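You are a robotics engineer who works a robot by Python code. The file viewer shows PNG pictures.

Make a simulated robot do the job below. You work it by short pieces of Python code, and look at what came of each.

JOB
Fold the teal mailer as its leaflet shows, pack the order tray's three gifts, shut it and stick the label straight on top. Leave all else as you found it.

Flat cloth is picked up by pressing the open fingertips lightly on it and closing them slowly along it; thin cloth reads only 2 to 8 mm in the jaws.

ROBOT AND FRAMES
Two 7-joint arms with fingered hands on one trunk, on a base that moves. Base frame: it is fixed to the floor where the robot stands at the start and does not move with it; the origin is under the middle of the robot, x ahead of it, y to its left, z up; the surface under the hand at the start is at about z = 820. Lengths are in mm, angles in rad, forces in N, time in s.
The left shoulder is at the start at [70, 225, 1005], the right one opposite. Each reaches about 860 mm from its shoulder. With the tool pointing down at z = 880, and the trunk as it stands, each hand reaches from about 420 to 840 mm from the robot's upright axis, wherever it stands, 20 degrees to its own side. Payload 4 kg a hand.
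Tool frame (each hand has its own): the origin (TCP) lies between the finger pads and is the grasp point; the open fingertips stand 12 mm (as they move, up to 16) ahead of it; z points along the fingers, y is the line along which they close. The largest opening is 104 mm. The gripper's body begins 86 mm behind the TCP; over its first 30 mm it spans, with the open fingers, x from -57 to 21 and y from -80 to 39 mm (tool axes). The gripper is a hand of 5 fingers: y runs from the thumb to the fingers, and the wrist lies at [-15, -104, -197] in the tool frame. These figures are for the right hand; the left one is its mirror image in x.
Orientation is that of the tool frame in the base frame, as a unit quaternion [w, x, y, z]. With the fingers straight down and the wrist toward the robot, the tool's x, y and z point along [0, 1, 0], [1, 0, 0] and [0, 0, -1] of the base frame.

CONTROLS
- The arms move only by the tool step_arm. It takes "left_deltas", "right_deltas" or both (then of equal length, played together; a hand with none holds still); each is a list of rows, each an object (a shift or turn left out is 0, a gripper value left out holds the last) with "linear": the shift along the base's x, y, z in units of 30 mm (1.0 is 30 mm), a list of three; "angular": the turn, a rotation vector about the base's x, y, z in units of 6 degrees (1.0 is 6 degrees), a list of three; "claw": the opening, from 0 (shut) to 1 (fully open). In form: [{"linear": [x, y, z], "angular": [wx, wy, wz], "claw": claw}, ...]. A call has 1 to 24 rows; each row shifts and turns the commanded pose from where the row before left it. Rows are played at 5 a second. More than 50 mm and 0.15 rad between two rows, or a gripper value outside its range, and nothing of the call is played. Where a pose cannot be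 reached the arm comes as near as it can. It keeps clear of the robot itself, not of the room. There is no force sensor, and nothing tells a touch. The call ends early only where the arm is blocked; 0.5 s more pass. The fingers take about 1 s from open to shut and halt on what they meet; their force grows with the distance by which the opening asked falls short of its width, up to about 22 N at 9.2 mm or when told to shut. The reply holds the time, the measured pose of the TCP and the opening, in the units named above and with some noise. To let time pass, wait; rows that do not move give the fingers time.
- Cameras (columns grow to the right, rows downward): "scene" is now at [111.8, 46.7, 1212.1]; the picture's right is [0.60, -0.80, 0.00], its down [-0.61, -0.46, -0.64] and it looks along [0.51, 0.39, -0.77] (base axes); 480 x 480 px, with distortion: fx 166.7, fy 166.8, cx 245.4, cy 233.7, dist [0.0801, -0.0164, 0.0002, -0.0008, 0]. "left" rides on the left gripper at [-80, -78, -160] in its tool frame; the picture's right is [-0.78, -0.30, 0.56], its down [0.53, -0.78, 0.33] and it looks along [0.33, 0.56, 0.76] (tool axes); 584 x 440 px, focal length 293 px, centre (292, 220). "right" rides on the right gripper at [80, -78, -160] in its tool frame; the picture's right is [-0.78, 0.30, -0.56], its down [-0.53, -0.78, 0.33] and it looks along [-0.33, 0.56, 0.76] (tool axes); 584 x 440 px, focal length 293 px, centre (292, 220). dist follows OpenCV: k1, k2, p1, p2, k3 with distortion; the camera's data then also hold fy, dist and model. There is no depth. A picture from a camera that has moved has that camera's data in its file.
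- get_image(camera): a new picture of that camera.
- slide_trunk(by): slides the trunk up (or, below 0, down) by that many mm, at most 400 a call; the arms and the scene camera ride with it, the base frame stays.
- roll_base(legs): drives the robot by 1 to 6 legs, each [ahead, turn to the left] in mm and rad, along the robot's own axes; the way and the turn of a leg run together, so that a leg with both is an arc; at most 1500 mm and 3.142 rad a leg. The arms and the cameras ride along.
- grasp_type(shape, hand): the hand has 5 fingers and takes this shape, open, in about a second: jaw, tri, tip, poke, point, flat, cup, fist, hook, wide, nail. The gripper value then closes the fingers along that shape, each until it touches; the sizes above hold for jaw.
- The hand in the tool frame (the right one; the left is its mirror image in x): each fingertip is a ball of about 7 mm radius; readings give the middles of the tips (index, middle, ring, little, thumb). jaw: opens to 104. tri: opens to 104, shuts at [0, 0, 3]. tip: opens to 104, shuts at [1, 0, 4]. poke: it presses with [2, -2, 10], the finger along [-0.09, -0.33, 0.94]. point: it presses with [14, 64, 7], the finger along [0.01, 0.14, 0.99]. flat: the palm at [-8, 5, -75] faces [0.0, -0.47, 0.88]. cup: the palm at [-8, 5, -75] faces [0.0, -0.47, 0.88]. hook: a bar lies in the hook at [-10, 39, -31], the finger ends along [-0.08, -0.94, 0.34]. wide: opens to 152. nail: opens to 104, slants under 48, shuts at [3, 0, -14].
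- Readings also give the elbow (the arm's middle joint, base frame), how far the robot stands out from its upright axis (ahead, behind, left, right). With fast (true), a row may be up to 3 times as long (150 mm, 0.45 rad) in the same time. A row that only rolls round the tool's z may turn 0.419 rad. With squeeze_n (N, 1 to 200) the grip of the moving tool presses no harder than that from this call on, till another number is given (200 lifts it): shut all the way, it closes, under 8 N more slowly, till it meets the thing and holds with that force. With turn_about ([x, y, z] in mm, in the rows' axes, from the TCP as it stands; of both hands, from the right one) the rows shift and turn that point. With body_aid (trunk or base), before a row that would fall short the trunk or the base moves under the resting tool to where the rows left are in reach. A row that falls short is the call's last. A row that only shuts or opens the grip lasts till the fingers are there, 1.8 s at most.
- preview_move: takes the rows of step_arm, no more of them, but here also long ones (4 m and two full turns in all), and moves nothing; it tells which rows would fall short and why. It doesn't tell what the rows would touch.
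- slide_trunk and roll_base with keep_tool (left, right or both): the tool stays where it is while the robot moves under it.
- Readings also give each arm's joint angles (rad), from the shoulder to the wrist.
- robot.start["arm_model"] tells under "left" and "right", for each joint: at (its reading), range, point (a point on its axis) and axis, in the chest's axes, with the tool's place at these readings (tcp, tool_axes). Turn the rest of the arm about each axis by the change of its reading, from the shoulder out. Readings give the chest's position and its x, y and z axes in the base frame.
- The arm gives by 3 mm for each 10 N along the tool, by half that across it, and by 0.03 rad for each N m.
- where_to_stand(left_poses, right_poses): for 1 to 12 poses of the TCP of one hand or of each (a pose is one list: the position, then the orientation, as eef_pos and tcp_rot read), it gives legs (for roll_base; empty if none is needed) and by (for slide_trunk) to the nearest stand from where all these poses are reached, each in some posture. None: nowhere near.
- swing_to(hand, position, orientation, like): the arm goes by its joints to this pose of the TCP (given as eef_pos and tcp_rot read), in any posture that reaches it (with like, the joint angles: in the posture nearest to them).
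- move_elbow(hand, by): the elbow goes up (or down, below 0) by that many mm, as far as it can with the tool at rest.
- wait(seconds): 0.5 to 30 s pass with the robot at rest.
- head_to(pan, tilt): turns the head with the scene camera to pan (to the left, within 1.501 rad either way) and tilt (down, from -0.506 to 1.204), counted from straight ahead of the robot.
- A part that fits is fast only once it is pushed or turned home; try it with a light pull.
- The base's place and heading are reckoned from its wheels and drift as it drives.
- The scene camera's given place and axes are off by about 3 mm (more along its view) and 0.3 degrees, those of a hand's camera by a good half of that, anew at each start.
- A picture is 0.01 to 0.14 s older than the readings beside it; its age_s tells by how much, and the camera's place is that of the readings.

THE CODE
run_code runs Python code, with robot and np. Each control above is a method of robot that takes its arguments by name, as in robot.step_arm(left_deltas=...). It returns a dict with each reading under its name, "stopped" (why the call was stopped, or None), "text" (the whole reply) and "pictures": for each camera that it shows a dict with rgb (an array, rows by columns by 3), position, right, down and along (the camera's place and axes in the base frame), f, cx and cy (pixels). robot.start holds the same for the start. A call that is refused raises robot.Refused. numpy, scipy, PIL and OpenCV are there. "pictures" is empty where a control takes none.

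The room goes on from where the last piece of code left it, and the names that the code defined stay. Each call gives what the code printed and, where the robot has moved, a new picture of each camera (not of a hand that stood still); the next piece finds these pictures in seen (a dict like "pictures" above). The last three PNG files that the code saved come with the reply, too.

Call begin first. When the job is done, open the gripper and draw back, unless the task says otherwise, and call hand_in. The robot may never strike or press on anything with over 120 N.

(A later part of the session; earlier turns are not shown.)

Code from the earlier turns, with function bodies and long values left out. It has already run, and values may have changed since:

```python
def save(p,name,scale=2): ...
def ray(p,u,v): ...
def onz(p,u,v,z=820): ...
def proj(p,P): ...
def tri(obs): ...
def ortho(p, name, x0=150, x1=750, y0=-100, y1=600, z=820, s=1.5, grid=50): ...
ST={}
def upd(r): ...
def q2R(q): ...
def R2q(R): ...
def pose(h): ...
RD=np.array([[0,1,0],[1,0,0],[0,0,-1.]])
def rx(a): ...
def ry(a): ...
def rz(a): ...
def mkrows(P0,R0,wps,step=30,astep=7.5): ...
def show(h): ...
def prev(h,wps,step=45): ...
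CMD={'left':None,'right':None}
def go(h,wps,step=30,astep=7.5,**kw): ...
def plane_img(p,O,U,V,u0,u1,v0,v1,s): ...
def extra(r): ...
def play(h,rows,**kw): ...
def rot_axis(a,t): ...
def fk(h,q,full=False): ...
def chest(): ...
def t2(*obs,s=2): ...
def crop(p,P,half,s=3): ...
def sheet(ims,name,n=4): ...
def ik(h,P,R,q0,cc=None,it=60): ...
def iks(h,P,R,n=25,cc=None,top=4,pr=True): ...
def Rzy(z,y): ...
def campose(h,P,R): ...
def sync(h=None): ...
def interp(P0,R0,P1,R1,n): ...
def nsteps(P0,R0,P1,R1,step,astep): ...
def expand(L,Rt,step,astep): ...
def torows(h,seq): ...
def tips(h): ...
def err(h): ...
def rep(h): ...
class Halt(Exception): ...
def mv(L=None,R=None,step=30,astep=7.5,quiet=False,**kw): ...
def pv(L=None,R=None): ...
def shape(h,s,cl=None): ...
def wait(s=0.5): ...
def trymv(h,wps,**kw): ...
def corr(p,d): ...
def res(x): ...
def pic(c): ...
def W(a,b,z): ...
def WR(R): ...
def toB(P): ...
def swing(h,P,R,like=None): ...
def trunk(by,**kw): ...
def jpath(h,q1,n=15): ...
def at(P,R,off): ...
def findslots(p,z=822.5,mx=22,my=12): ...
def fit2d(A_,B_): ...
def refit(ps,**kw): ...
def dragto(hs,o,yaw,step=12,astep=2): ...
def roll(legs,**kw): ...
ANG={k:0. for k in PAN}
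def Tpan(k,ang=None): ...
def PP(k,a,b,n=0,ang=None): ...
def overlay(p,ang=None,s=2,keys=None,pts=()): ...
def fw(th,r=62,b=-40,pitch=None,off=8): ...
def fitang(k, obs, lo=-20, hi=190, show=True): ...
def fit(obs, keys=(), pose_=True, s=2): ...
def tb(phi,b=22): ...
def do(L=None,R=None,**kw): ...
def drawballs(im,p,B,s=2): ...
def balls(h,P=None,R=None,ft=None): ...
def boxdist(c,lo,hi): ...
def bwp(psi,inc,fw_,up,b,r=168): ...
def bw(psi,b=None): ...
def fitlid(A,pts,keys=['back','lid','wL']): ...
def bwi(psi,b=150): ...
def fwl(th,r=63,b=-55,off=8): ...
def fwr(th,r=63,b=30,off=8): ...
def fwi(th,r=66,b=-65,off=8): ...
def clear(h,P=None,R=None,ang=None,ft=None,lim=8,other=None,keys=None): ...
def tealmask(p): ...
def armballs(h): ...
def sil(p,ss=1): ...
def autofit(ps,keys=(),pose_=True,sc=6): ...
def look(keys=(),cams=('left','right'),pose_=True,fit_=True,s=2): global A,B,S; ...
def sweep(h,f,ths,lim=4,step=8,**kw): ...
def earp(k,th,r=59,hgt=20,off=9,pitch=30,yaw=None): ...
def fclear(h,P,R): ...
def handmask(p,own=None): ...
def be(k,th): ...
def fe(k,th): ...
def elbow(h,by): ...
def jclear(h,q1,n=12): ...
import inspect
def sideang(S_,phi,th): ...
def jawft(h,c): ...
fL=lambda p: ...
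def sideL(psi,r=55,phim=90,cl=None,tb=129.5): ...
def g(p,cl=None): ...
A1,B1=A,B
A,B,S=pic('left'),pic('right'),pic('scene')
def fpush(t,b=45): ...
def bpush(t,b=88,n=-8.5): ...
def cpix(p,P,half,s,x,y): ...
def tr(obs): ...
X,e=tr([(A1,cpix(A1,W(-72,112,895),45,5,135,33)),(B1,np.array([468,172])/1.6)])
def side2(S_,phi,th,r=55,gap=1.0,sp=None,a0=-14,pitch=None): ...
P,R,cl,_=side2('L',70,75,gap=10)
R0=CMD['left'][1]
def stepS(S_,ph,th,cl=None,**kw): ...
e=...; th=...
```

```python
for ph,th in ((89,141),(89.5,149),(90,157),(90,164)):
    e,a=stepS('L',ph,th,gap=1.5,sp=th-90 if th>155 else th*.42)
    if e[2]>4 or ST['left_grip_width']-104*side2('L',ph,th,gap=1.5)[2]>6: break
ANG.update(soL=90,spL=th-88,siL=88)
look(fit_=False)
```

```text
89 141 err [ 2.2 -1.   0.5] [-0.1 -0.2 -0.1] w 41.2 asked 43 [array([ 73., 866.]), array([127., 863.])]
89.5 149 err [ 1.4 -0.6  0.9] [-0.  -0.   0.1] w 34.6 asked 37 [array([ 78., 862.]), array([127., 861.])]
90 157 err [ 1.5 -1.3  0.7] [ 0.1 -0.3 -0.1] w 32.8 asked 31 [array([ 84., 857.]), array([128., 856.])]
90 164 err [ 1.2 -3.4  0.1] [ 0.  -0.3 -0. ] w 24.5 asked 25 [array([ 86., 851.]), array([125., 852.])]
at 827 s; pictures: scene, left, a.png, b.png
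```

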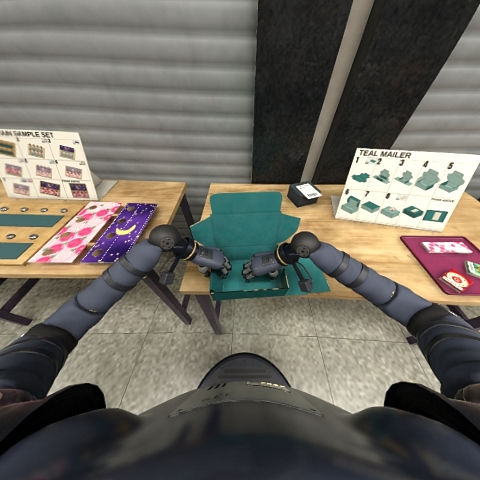

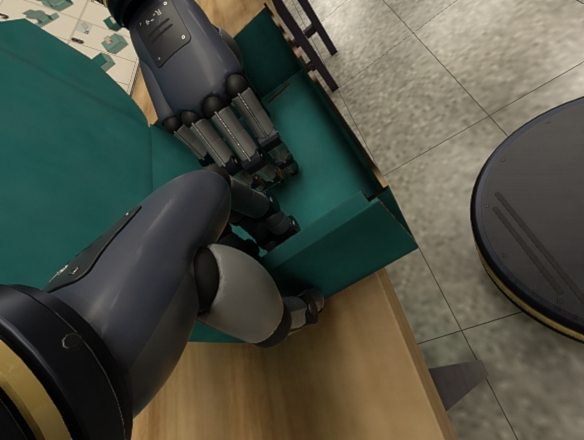

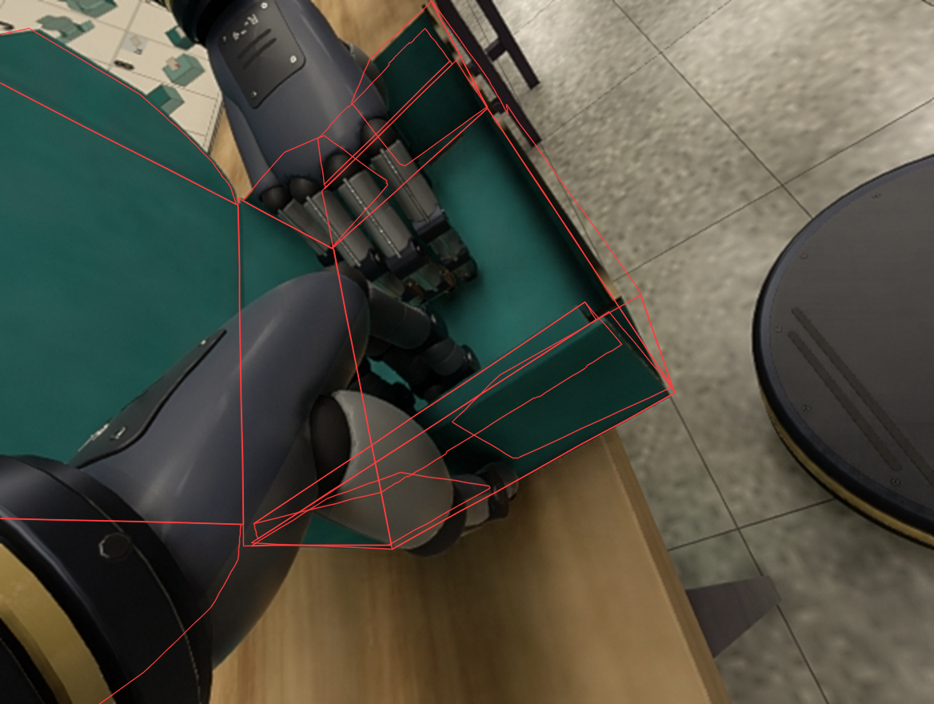

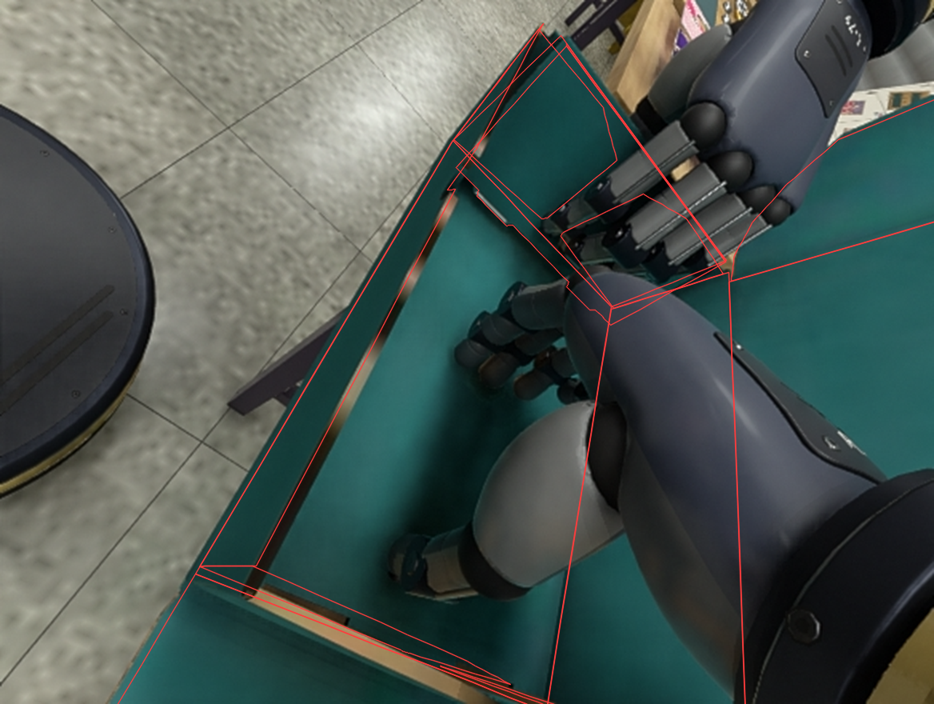

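```python
for ph,th in ((90,171),(90,178)):
    e,a=stepS('L',ph,th,gap=1.5,sp=th-90)
    if e[2]>5: break
ANG.update(soL=90,spL=th-90,siL=90)
look(fit_=False)
sheet([crop(A,W(-60,115,880),80,5),crop(B,W(-40,110,850),80,5)],'c.png',2);print(ST['left_fingertips'])
```

```text
90 171 err [ 0.4 -0.8  0.1] [ 0.1 -0.2 -0.1] w 19.1 asked 19 [array([ 97., 850.]), array([126., 850.])]
90 178 err [ 0.1  0.4 -0.5] [ 0.1 -0.3 -0.1] w 14.9 asked 12 [array([106., 846.]), array([125., 848.])]
[[-4.8, 10.3, 2.7], [11.6, 11.9, 4.0], [28.3, 14.2, 0.0], [42.5, 12.9, -12.4], [-0.3, -9.4, 1.5]]
at 830 s; pictures: scene, left, a.png, b.png, c.png
```

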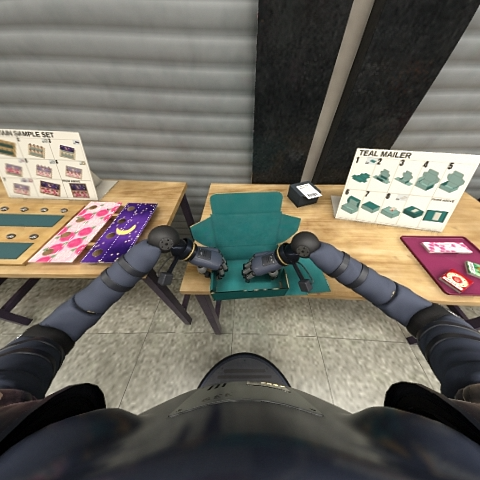

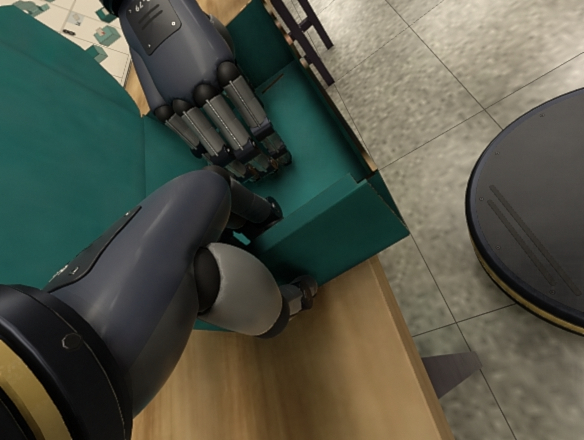

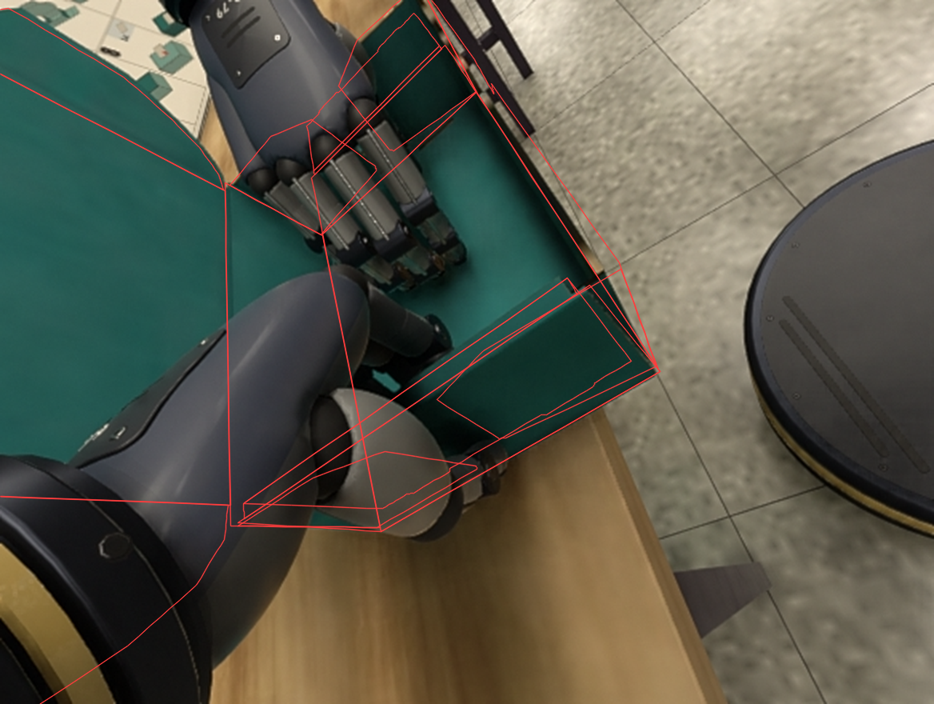

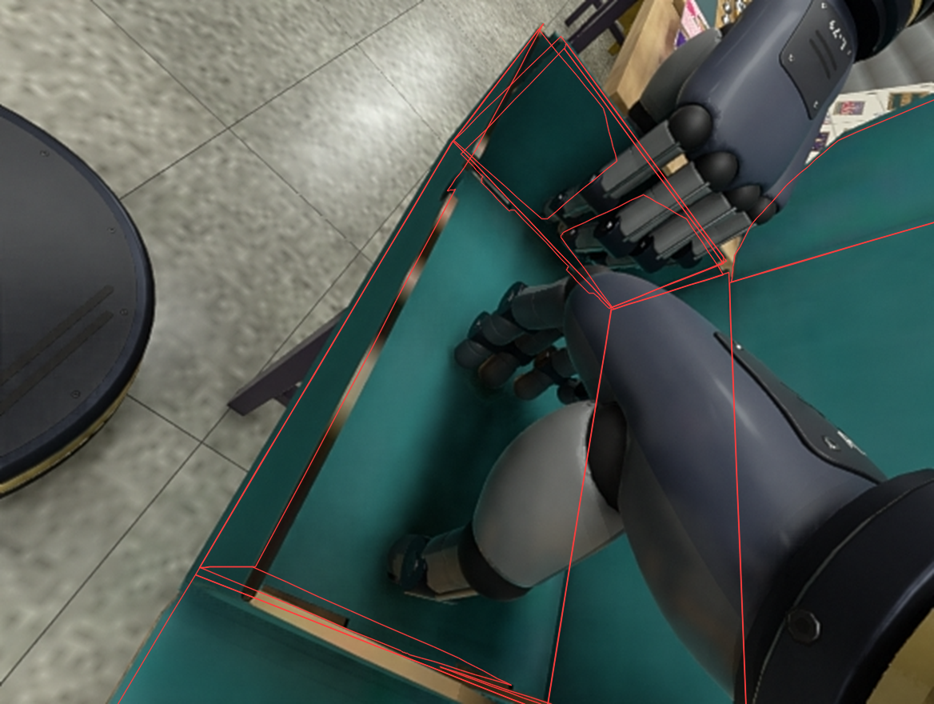

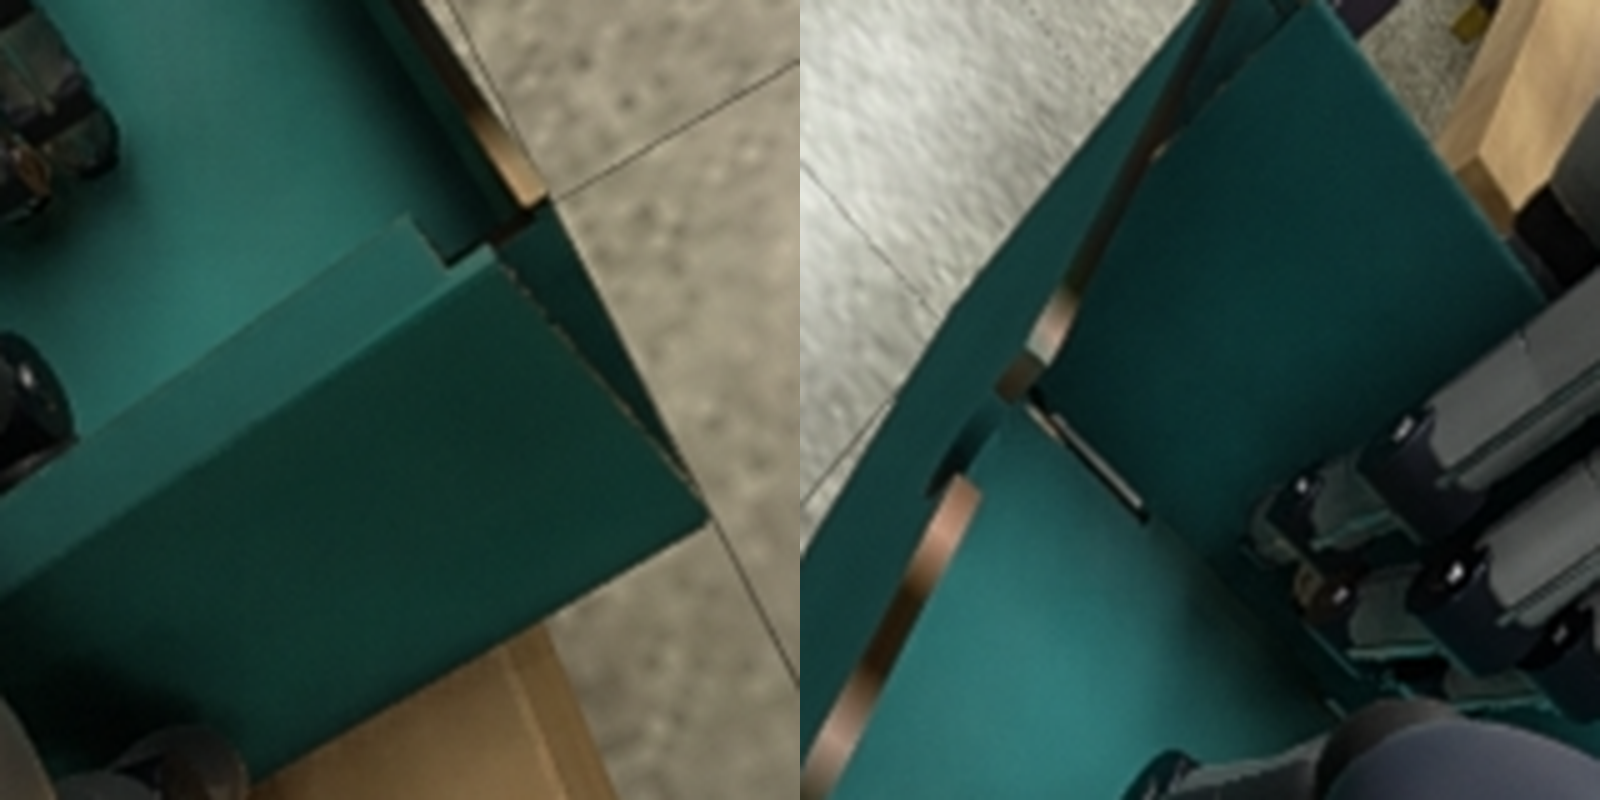

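```python
P,R=CMD['left']
mv(L=[(P,R,0.0)]);wait(1.0);print(ST['left_fingertips'],ST['left_grip_width']);rep('left')
B2=pic('right')
mv(L=[(P,R,0.35)]);wait(1.0)
ANG.update(soL=90,spL=90,siL=90)
mv(L=[(P+[0,0,75],R,0.35)],step=15)
look(fit_=False)
sheet([crop(B2,W(-20,110,840),70,5),crop(B,W(-20,110,840),70,5)],'c.png',2)
```

```text
L [226.7 417.5 849.2] err [ 0.1  0.6 -0.4] [ 0.  -0.3 -0.1] w 10.2 t 830.5
[[-5.3, 9.6, 3.7], [11.3, 9.2, 2.4], [26.7, 10.7, -0.1], [42.9, 11.1, -12.5], [-1.0, -9.0, 1.7]] 9.8
L [226.6 417.3 849.3] err [ 0.   0.4 -0.3] [ 0.1 -0.3 -0.3] w 9.8 t 831.5
L [226.7 415.6 850.6] err [ 0.1 -1.3  1. ] [ 0.  -0.3 -0.1] w 36.8 t 833.0
L [227.2 415.6 925.1] err [ 0.6 -1.3  0.5] [ 0.  -0.3 -0.1] w 36.4 t 835.7
at 836 s; pictures: scene, left, a.png, b.png, c.png
```

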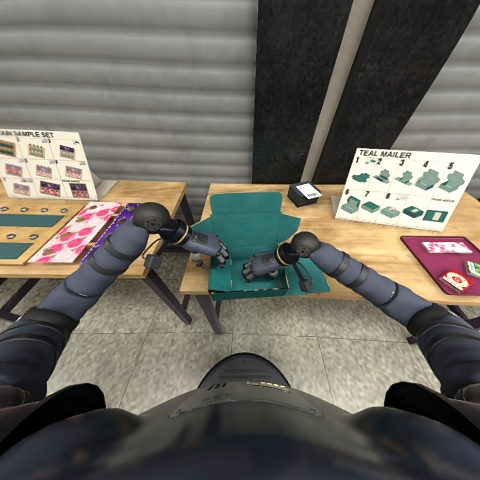

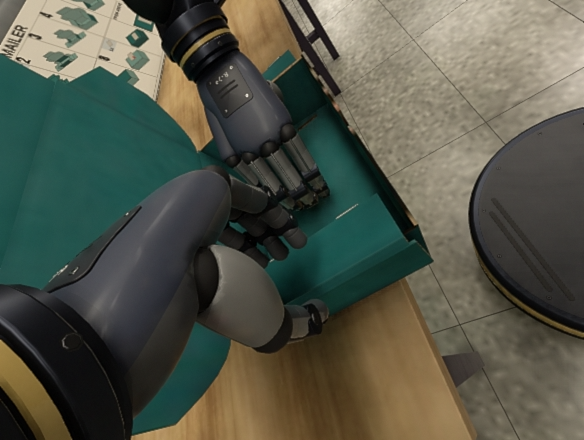

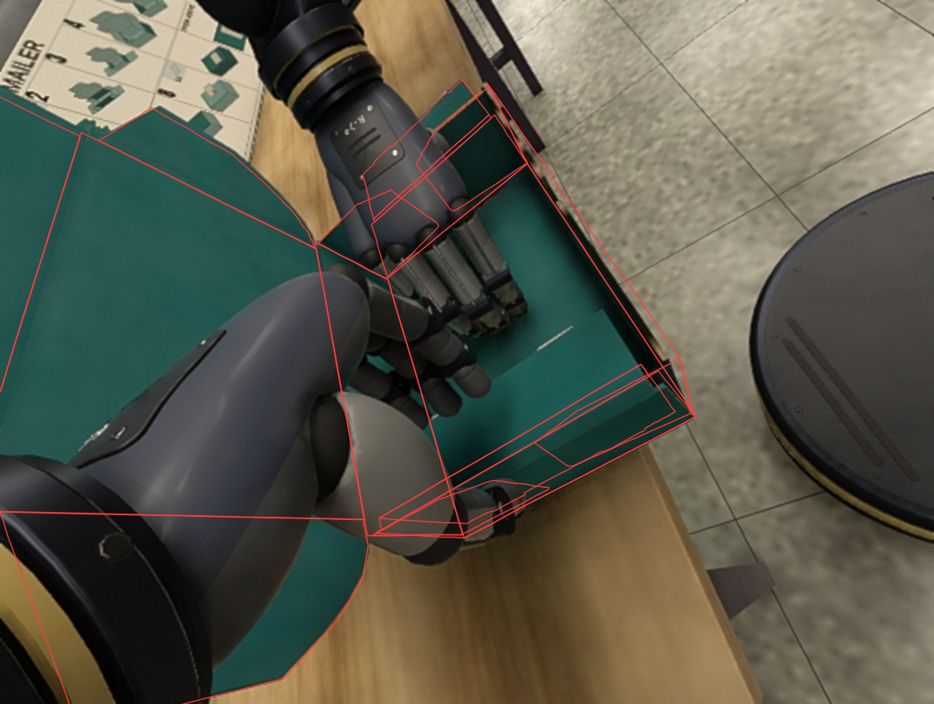

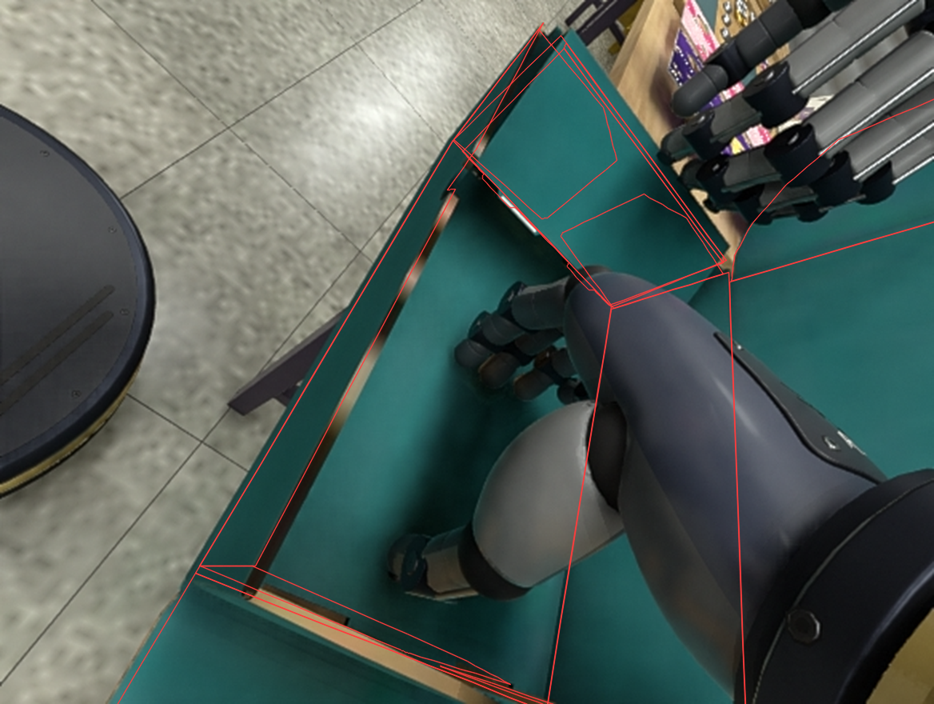

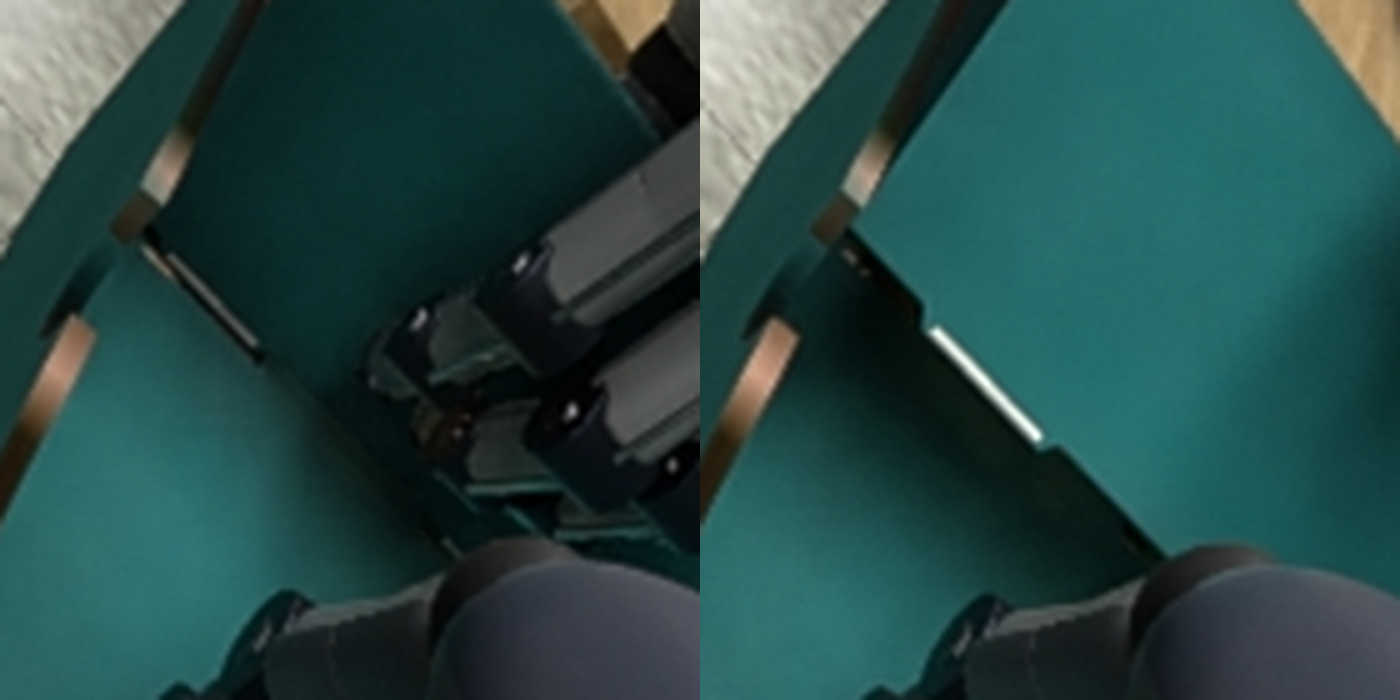

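```python
ANG.update(soL=85,spL=55,siL=72,front=85,back=85)
A,B=pic('left'),pic('right')
obs=[(A,'siL',-71,278.5,603,311),(B,'siL',-71,278.5,471,171),(A,'siL',-74,203.5,648,378),(B,'siL',-74,203.5,568,27),(A,'front',-155,117,672,362),(B,'front',-155,117,545,28)]
fit(obs,keys=('soL','siL','front'),pose_=False,s=1.6)
def side3(S_,phi,th,r=55,gap=1.5,sp=None,a0=0,beta=28):
    h='left' if S_=='L' else 'right';s=1 if S_=='L' else -1
    ang=sideang(S_,phi,th)
    if sp is None: sp=max(th*.43,th-95)
    ang['sp'+S_]=sp;ang['si'+S_]=th-sp
    pitch=np.interp(phi+th,[150,180,210,240,270],[30,20,10,2,0])
    R=WR(ry(-beta)@rz(-90*s)@ry(-pitch)@RD)
    C=PP('si'+S_,a0,s*(203.5+r),-8.5,ang)
    Ro,to=Tpan('so'+S_,ang);n=Ro[:,2]
    L=((C-to)@n+8.5+gap)/(R[:,1]@n);cl=float(np.clip((L-14.5)/102,0,1))
    return at(C,R,jawft(h,cl)[0]),R,cl,ang
for ph,th in ((85,105),(85,120),(88,130),(89,145),(90,160),(90,178)):
    P,R,cl,ang=side3('L',ph,th,r=50);print(ph,th,P.round(),round(cl,2),clear('left',P,R,ang,jawft('left',cl),lim=8,other=balls('right'))[:7],fclear('left',P,R)[1:])
```

```text
o [242. 302.] yaw 3.7 {'soL': np.float64(85.7), 'siL': np.float64(75.3), 'front': np.float64(85.1)} res [2.4 3.3 1.1 5.6 1.6 1.7]
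85 105 [243. 407. 902.] 0.51 [(0, 'tip0', 'siL'), (2, 'thumb', 'soL'), (5, 'thumb', 'spL'), (8, 'tip1', 'siL')] (array([ 0.2,  0.8, -0.4,  2.3,  1.2, -1. , -1. ]), np.float64(0.0))
85 120 [242. 407. 891.] 0.47 [(0, 'tip0', 'siL'), (2, 'thumb', 'soL'), (7, 'thumb', 'beL'), (7, 'tip1', 'siL')] (array([ 0.2,  0.8, -0.5,  2.3,  1.1, -1. , -0.9]), np.float64(0.0))
88 130 [241. 404. 882.] 0.44 [(0, 'tip0', 'siL'), (2, 'thumb', 'soL'), (4, 'thumb', 'beL'), (6, 'tip1', 'siL')] (array([ 0.3,  0.8, -0.5,  2.3,  1. , -1.1, -0.8]), np.float64(0.0))
89 145 [239. 407. 872.] 0.36 [(0, 'tip0', 'siL'), (2, 'thumb', 'soL'), (3, 'thumb', 'beL'), (5, 'tip1', 'siL')] (array([ 0.3,  0.7, -0.6,  2.3,  0.9, -1.1, -0.7]), np.float64(0.0))
90 160 [239. 411. 864.] 0.26 [(0, 'tip0', 'siL'), (2, 'thumb', 'soL'), (3, 'thumb', 'beL'), (3, 'tip1', 'siL'), (7, 'tip2', 'siL')] (array([ 0.3,  0.7, -0.6,  2.3,  0.8, -1.1, -0.7]), np.float64(0.0))
90 178 [238. 418. 857.] 0.11 [(0, 'tip0', 'siL'), (0, 'tip1', 'siL'), (2, 'thumb', 'beL'), (2, 'thumb', 'soL'), (2, 'tip2', 'siL'), (4, 'tip3', 'siL'), (6, 'tip0', 'feL')] (array([ 0.3,  0.8, -0.6,  2.3,  0.8, -1.1, -0.7]), np.float64(0.0))
at 836 s; pictures: none, as the robot has not moved
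```

```python
def stepS(S_,ph,th,cl=None,**kw):
    h='left' if S_=='L' else 'right'
    P,R,c,ang=side3(S_,ph,th,**kw)
    mv(**{S_:[(P,R,c if cl is None else cl)]},step=14,astep=8,quiet=True);wait(.5)
    e,a=err(h);print(ph,th,'err',e.round(1),a.round(1),'w',ST[h+'_grip_width'],'asked',round(104*(c if cl is None else cl)),[toB(t).round()[1:] for t in tips(h)[[0,4]]])
    return e,a
P,R,cl,_=side3('L',85,105,r=50,gap=6)
do(L=[(P+[0,0,25],R,cl),(P,R,cl)],step=15)
for ph,th in ((86,120),(88,132),(89,143),(89.5,153),(90,162),(90,170),(90,178)):
    e,a=stepS('L',ph,th,r=50,gap=2.5)
    if e[2]>4.5: break
ANG.update(soL=90,spL=85,siL=th-85)
look(fit_=False)
A2,B2=A,B
sheet([crop(A,W(-60,115,890),60,6),crop(B,W(-50,110,860),60,6)],'c.png',2);print(ST['left_fingertips'])
```

```text
PV ['every row is in reach']
L [246.3 407.8 901.9] err [ 2.9 -1.2  0.8] [ 0.3 -0.1  0.2] w 55.6 t 837.4
86 120 err [ 1.1 -1.6  0.7] [ 0.3 -0.1 -0.1] w 51.1 asked 50 [array([ 70., 890.]), array([134., 882.])]
88 132 err [2.7 0.1 0.1] [ 0.1 -0.5 -0.2] w 37.6 asked 46 [array([ 76., 877.]), array([129., 875.])]
89 143 err [ 0.4 -1.3  0.4] [ 0.  -0.1  0.1] w 39.2 asked 39 [array([ 75., 869.]), array([130., 870.])]
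89.5 153 err [ 1.8 -1.6  0.8] [-0.  -0.3  0.1] w 29.9 asked 33 [array([ 82., 863.]), array([126., 866.])]
90 162 err [ 1.2 -2.1  0.6] [-0.   0.  -0.2] w 25.9 asked 26 [array([ 88., 859.]), array([127., 861.])]
90 170 err [ 2.1 -0.6  0.6] [ 0.1 -0.1  0. ] w 19.6 asked 20 [array([ 96., 854.]), array([127., 858.])]
90 178 err [1.8 0.7 0.4] [ 0.2 -0.1 -0.1] w 14.9 asked 13 [array([105., 852.]), array([126., 857.])]
[[-5.3, 11.9, 3.5], [11.0, 11.7, 1.0], [28.5, 11.6, 0.7], [42.4, 13.3, -11.8], [-0.3, -9.4, 0.7]]
at 846 s; pictures: scene, left, a.png, b.png, c.png
```

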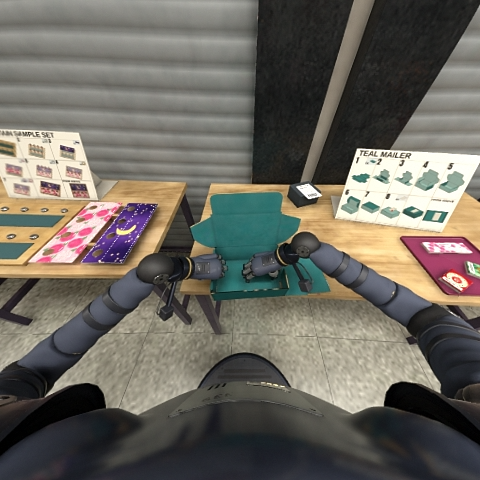

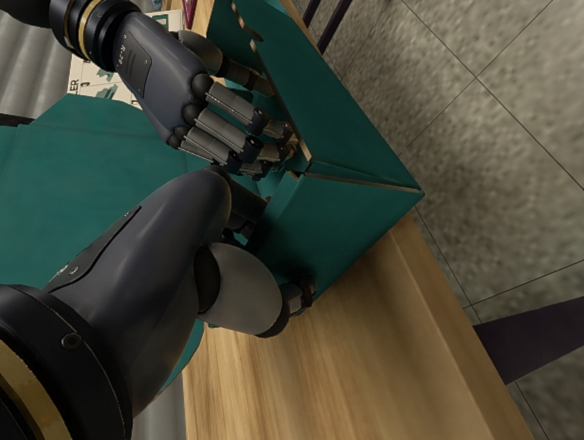

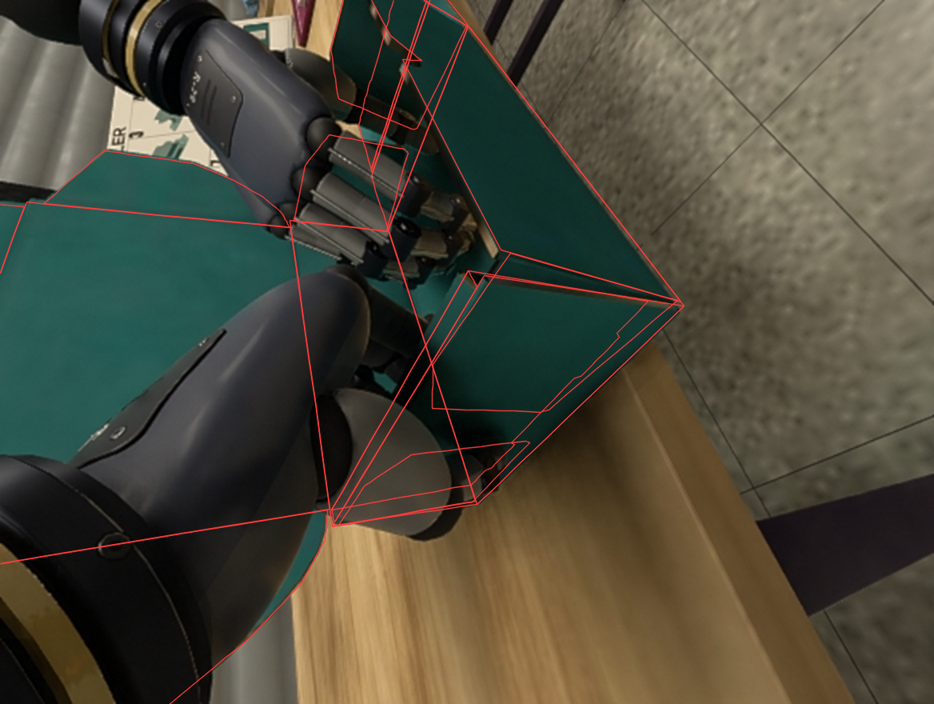

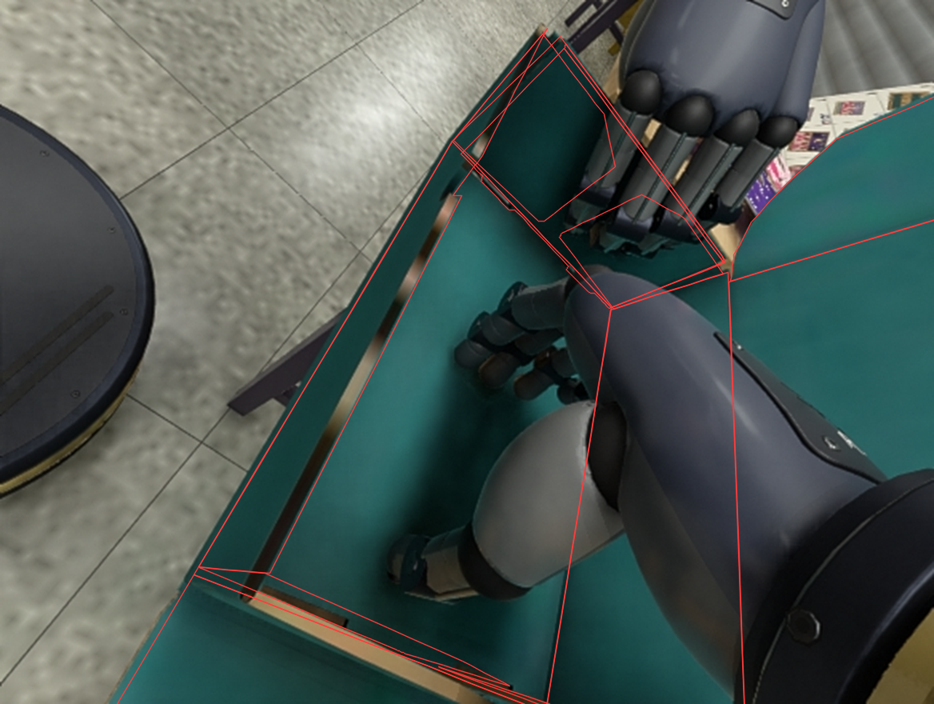

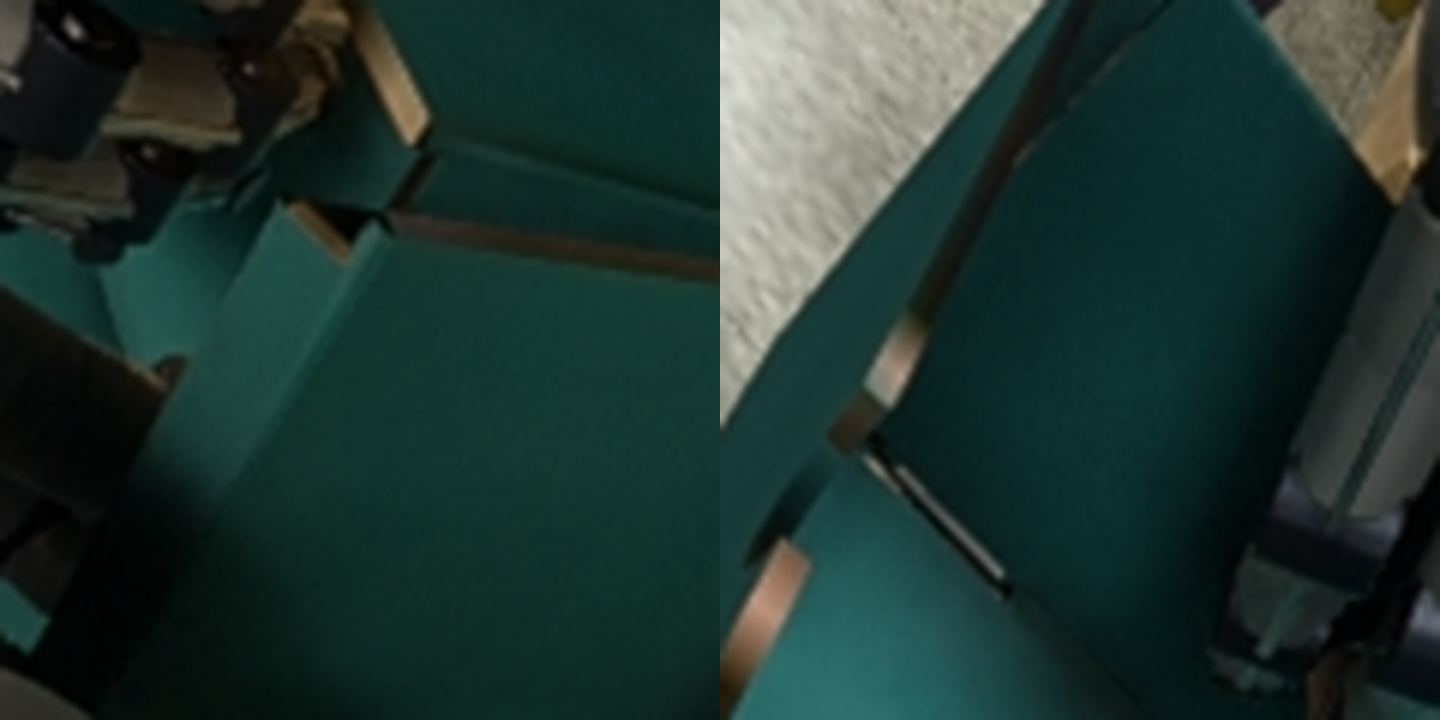

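```python
P,R=CMD['left'];Pp=P.copy()
mv(L=[(P,R,0.06)]);
for dz in (5,10,14,17,20,23):
    mv(L=[(Pp-[0,0,dz],R,0.06)],quiet=True);wait(.5);e,a=err('left');print(dz,pose('left')[0].round(1),e.round(1),a.round(1),ST['left_grip_width'],toB(tips('left')[0]).round())
    if e[2]>8: break
look(fit_=False)
sheet([crop(A,W(-60,115,890),60,6),crop(B,W(-50,110,860),60,6)],'c.png',2);print(ST['left_fingertips']);rep('right')
```

```text
L [240.  419.  857.9] err [2.1 0.7 0.4] [ 0.2 -0.1 -0.2] w 13.5 t 847.2
5 [238.8 417.8 857.6] [ 0.9 -0.5  5.1] [ 0.1 -0.6 -0.1] 13.3 [ -0. 104. 853.]
10 [239.2 418.  853.8] [ 1.3 -0.3  6.3] [ 0.  -0.7 -0.2] 12.4 [  0. 107. 848.]
14 [239.7 418.2 849.6] [ 1.8 -0.1  6.1] [ 0.  -0.7 -0.2] 12.5 [  1. 107. 844.]
17 [238.2 417.6 844.3] [ 0.3 -0.7  3.8] [ 0.  -0.7 -0.2] 12.5 [ -1. 106. 839.]
20 [239.8 415.9 842.7] [ 1.9 -2.4  5.2] [ 0.  -0.6 -0.2] 11.9 [  1. 105. 837.]
23 [238.9 418.6 839.2] [1.  0.3 4.7] [-0.  -0.6 -0.2] 12.0 [  0. 107. 834.]
[[-6.5, 9.3, 2.9], [10.7, 10.9, 1.1], [28.0, 9.1, -0.2], [42.7, 12.2, -12.3], [-0.8, -9.4, 1.7]]
R [226.6 253.5 834.8] err [-3.7 -0.1  8.8] [ 0.4 -0.2 -0. ] w 71.5 t 853.7
at 854 s; pictures: scene, left, a.png, b.png, c.png
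```

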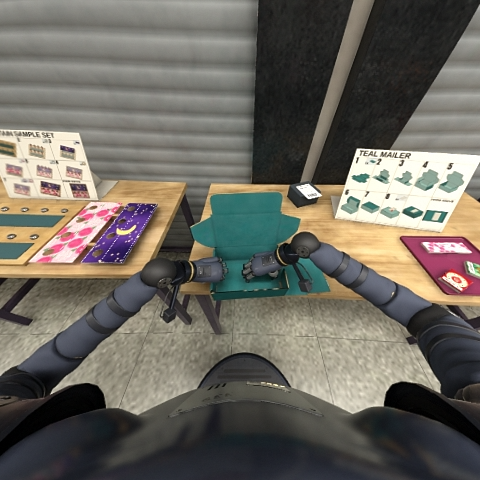

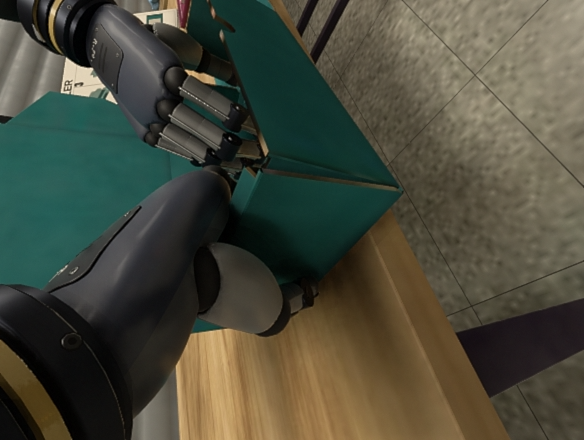

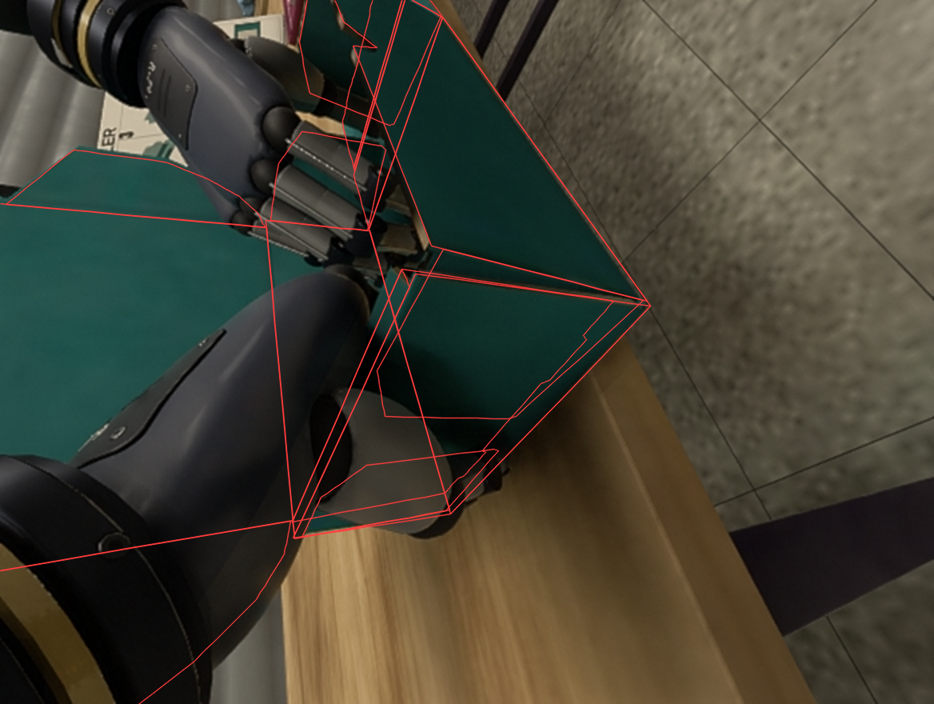

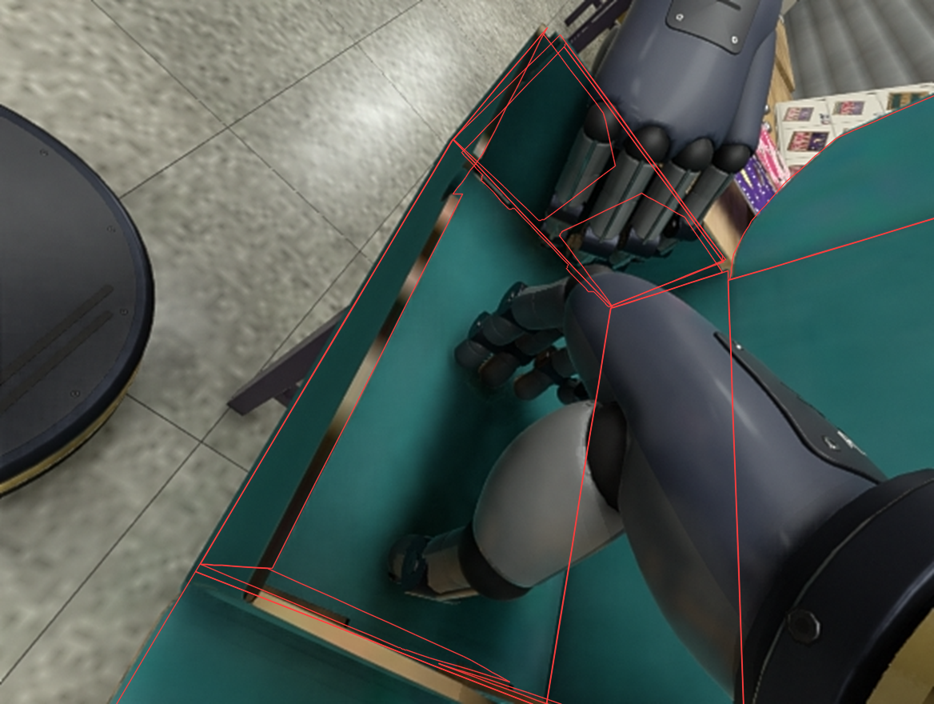

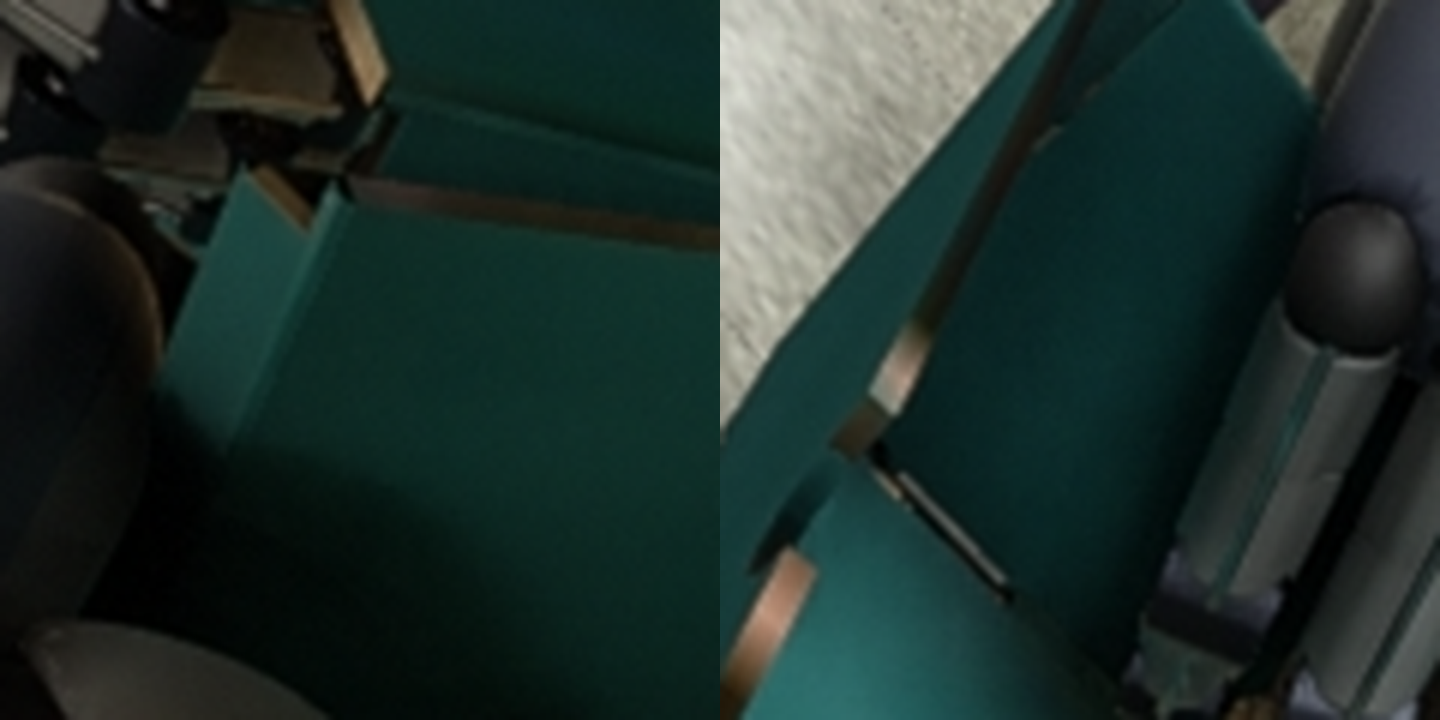

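```python
B3=B;A3=A
P,R=CMD['left'];bt=toB(P)[1];print(bt)
mv(L=[(P+[0,0,5],R,0.13)]);
R40=WR(ry(-42)@rz(-90)@RD)
print(clear('left',W(16,bt,850),R40,ft=jawft('left',.12),lim=8,other=balls('right')))
do(L=[(W(8,bt,855),R,.13),(W(16,bt,864),R40,.13)],step=8,astep=4)
for z in (858,854,850,846,842,838):
    mv(L=[(W(16,bt,z),R40,0.13)],quiet=True);wait(.5);e,a=err('left');print(z,pose('left')[0].round(1),e.round(1),a.round(1),ST['left_grip_width'],toB(tips('left')[0]).round())
    if e[2]>6: break
look(fit_=False)
sheet([crop(A,W(-60,115,890),60,6),crop(B,W(-50,110,860),60,6)],'c.png',2);print(ST['left_fingertips']);rep('right')
```

```text
116.28645163528915
L [239.6 416.4 839.7] err [ 1.7 -1.9  0.2] [-0.  -0.3 -0.2] w 14.3 t 854.4
[(-1, 'palm', 'siL'), (-1, 'palm', 'spL'), (-1, 'tip0', 'siL'), (0, 'tip1', 'siL'), (1, 'palm', 'soL'), (1, 'tip2', 'siL'), (2, 'thumb', 'beL')]
PV ['every row is in reach']
L [250.8 418.5 863.2] err [ 0.3 -0.6 -0.8] [0.2 0.1 0. ] w 13.5 t 856.2
858 [251.6 417.1 860.3] [ 1.1 -2.   2.3] [-0.1 -0.4  0.2] 15.6 [ 15. 103. 854.]
854 [251.9 418.3 854.2] [ 1.4 -0.8  0.2] [0.  0.  0.1] 13.2 [ 15. 102. 846.]
850 [251.7 417.6 850.7] [ 1.2 -1.5  0.7] [0.  0.  0.1] 16.4 [ 15. 100. 843.]
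846 [251.8 417.8 848.1] [ 1.3 -1.3  2.1] [-0.1  0.3  0.2] 12.7 [ 16. 101. 841.]
842 [251.2 415.5 844.9] [ 0.7 -3.6  2.9] [-0.3  0.9  0.1] 13.5 [ 14.  99. 838.]
838 [249.4 414.9 843.7] [-1.1 -4.2  5.7] [-0.2  1.2  0.3] 12.4 [ 13.  99. 837.]
[[-5.6, 13.6, 3.8], [10.2, 14.2, 4.3], [27.7, 14.7, 0.3], [43.2, 16.7, -11.6], [0.6, -15.2, 2.8]]
R [226.8 253.  834.8] err [-3.5 -0.6  8.8] [ 0.4 -0.3 -0.1] w 71.4 t 863.2
at 863 s; pictures: scene, left, a.png, b.png, c.png
```

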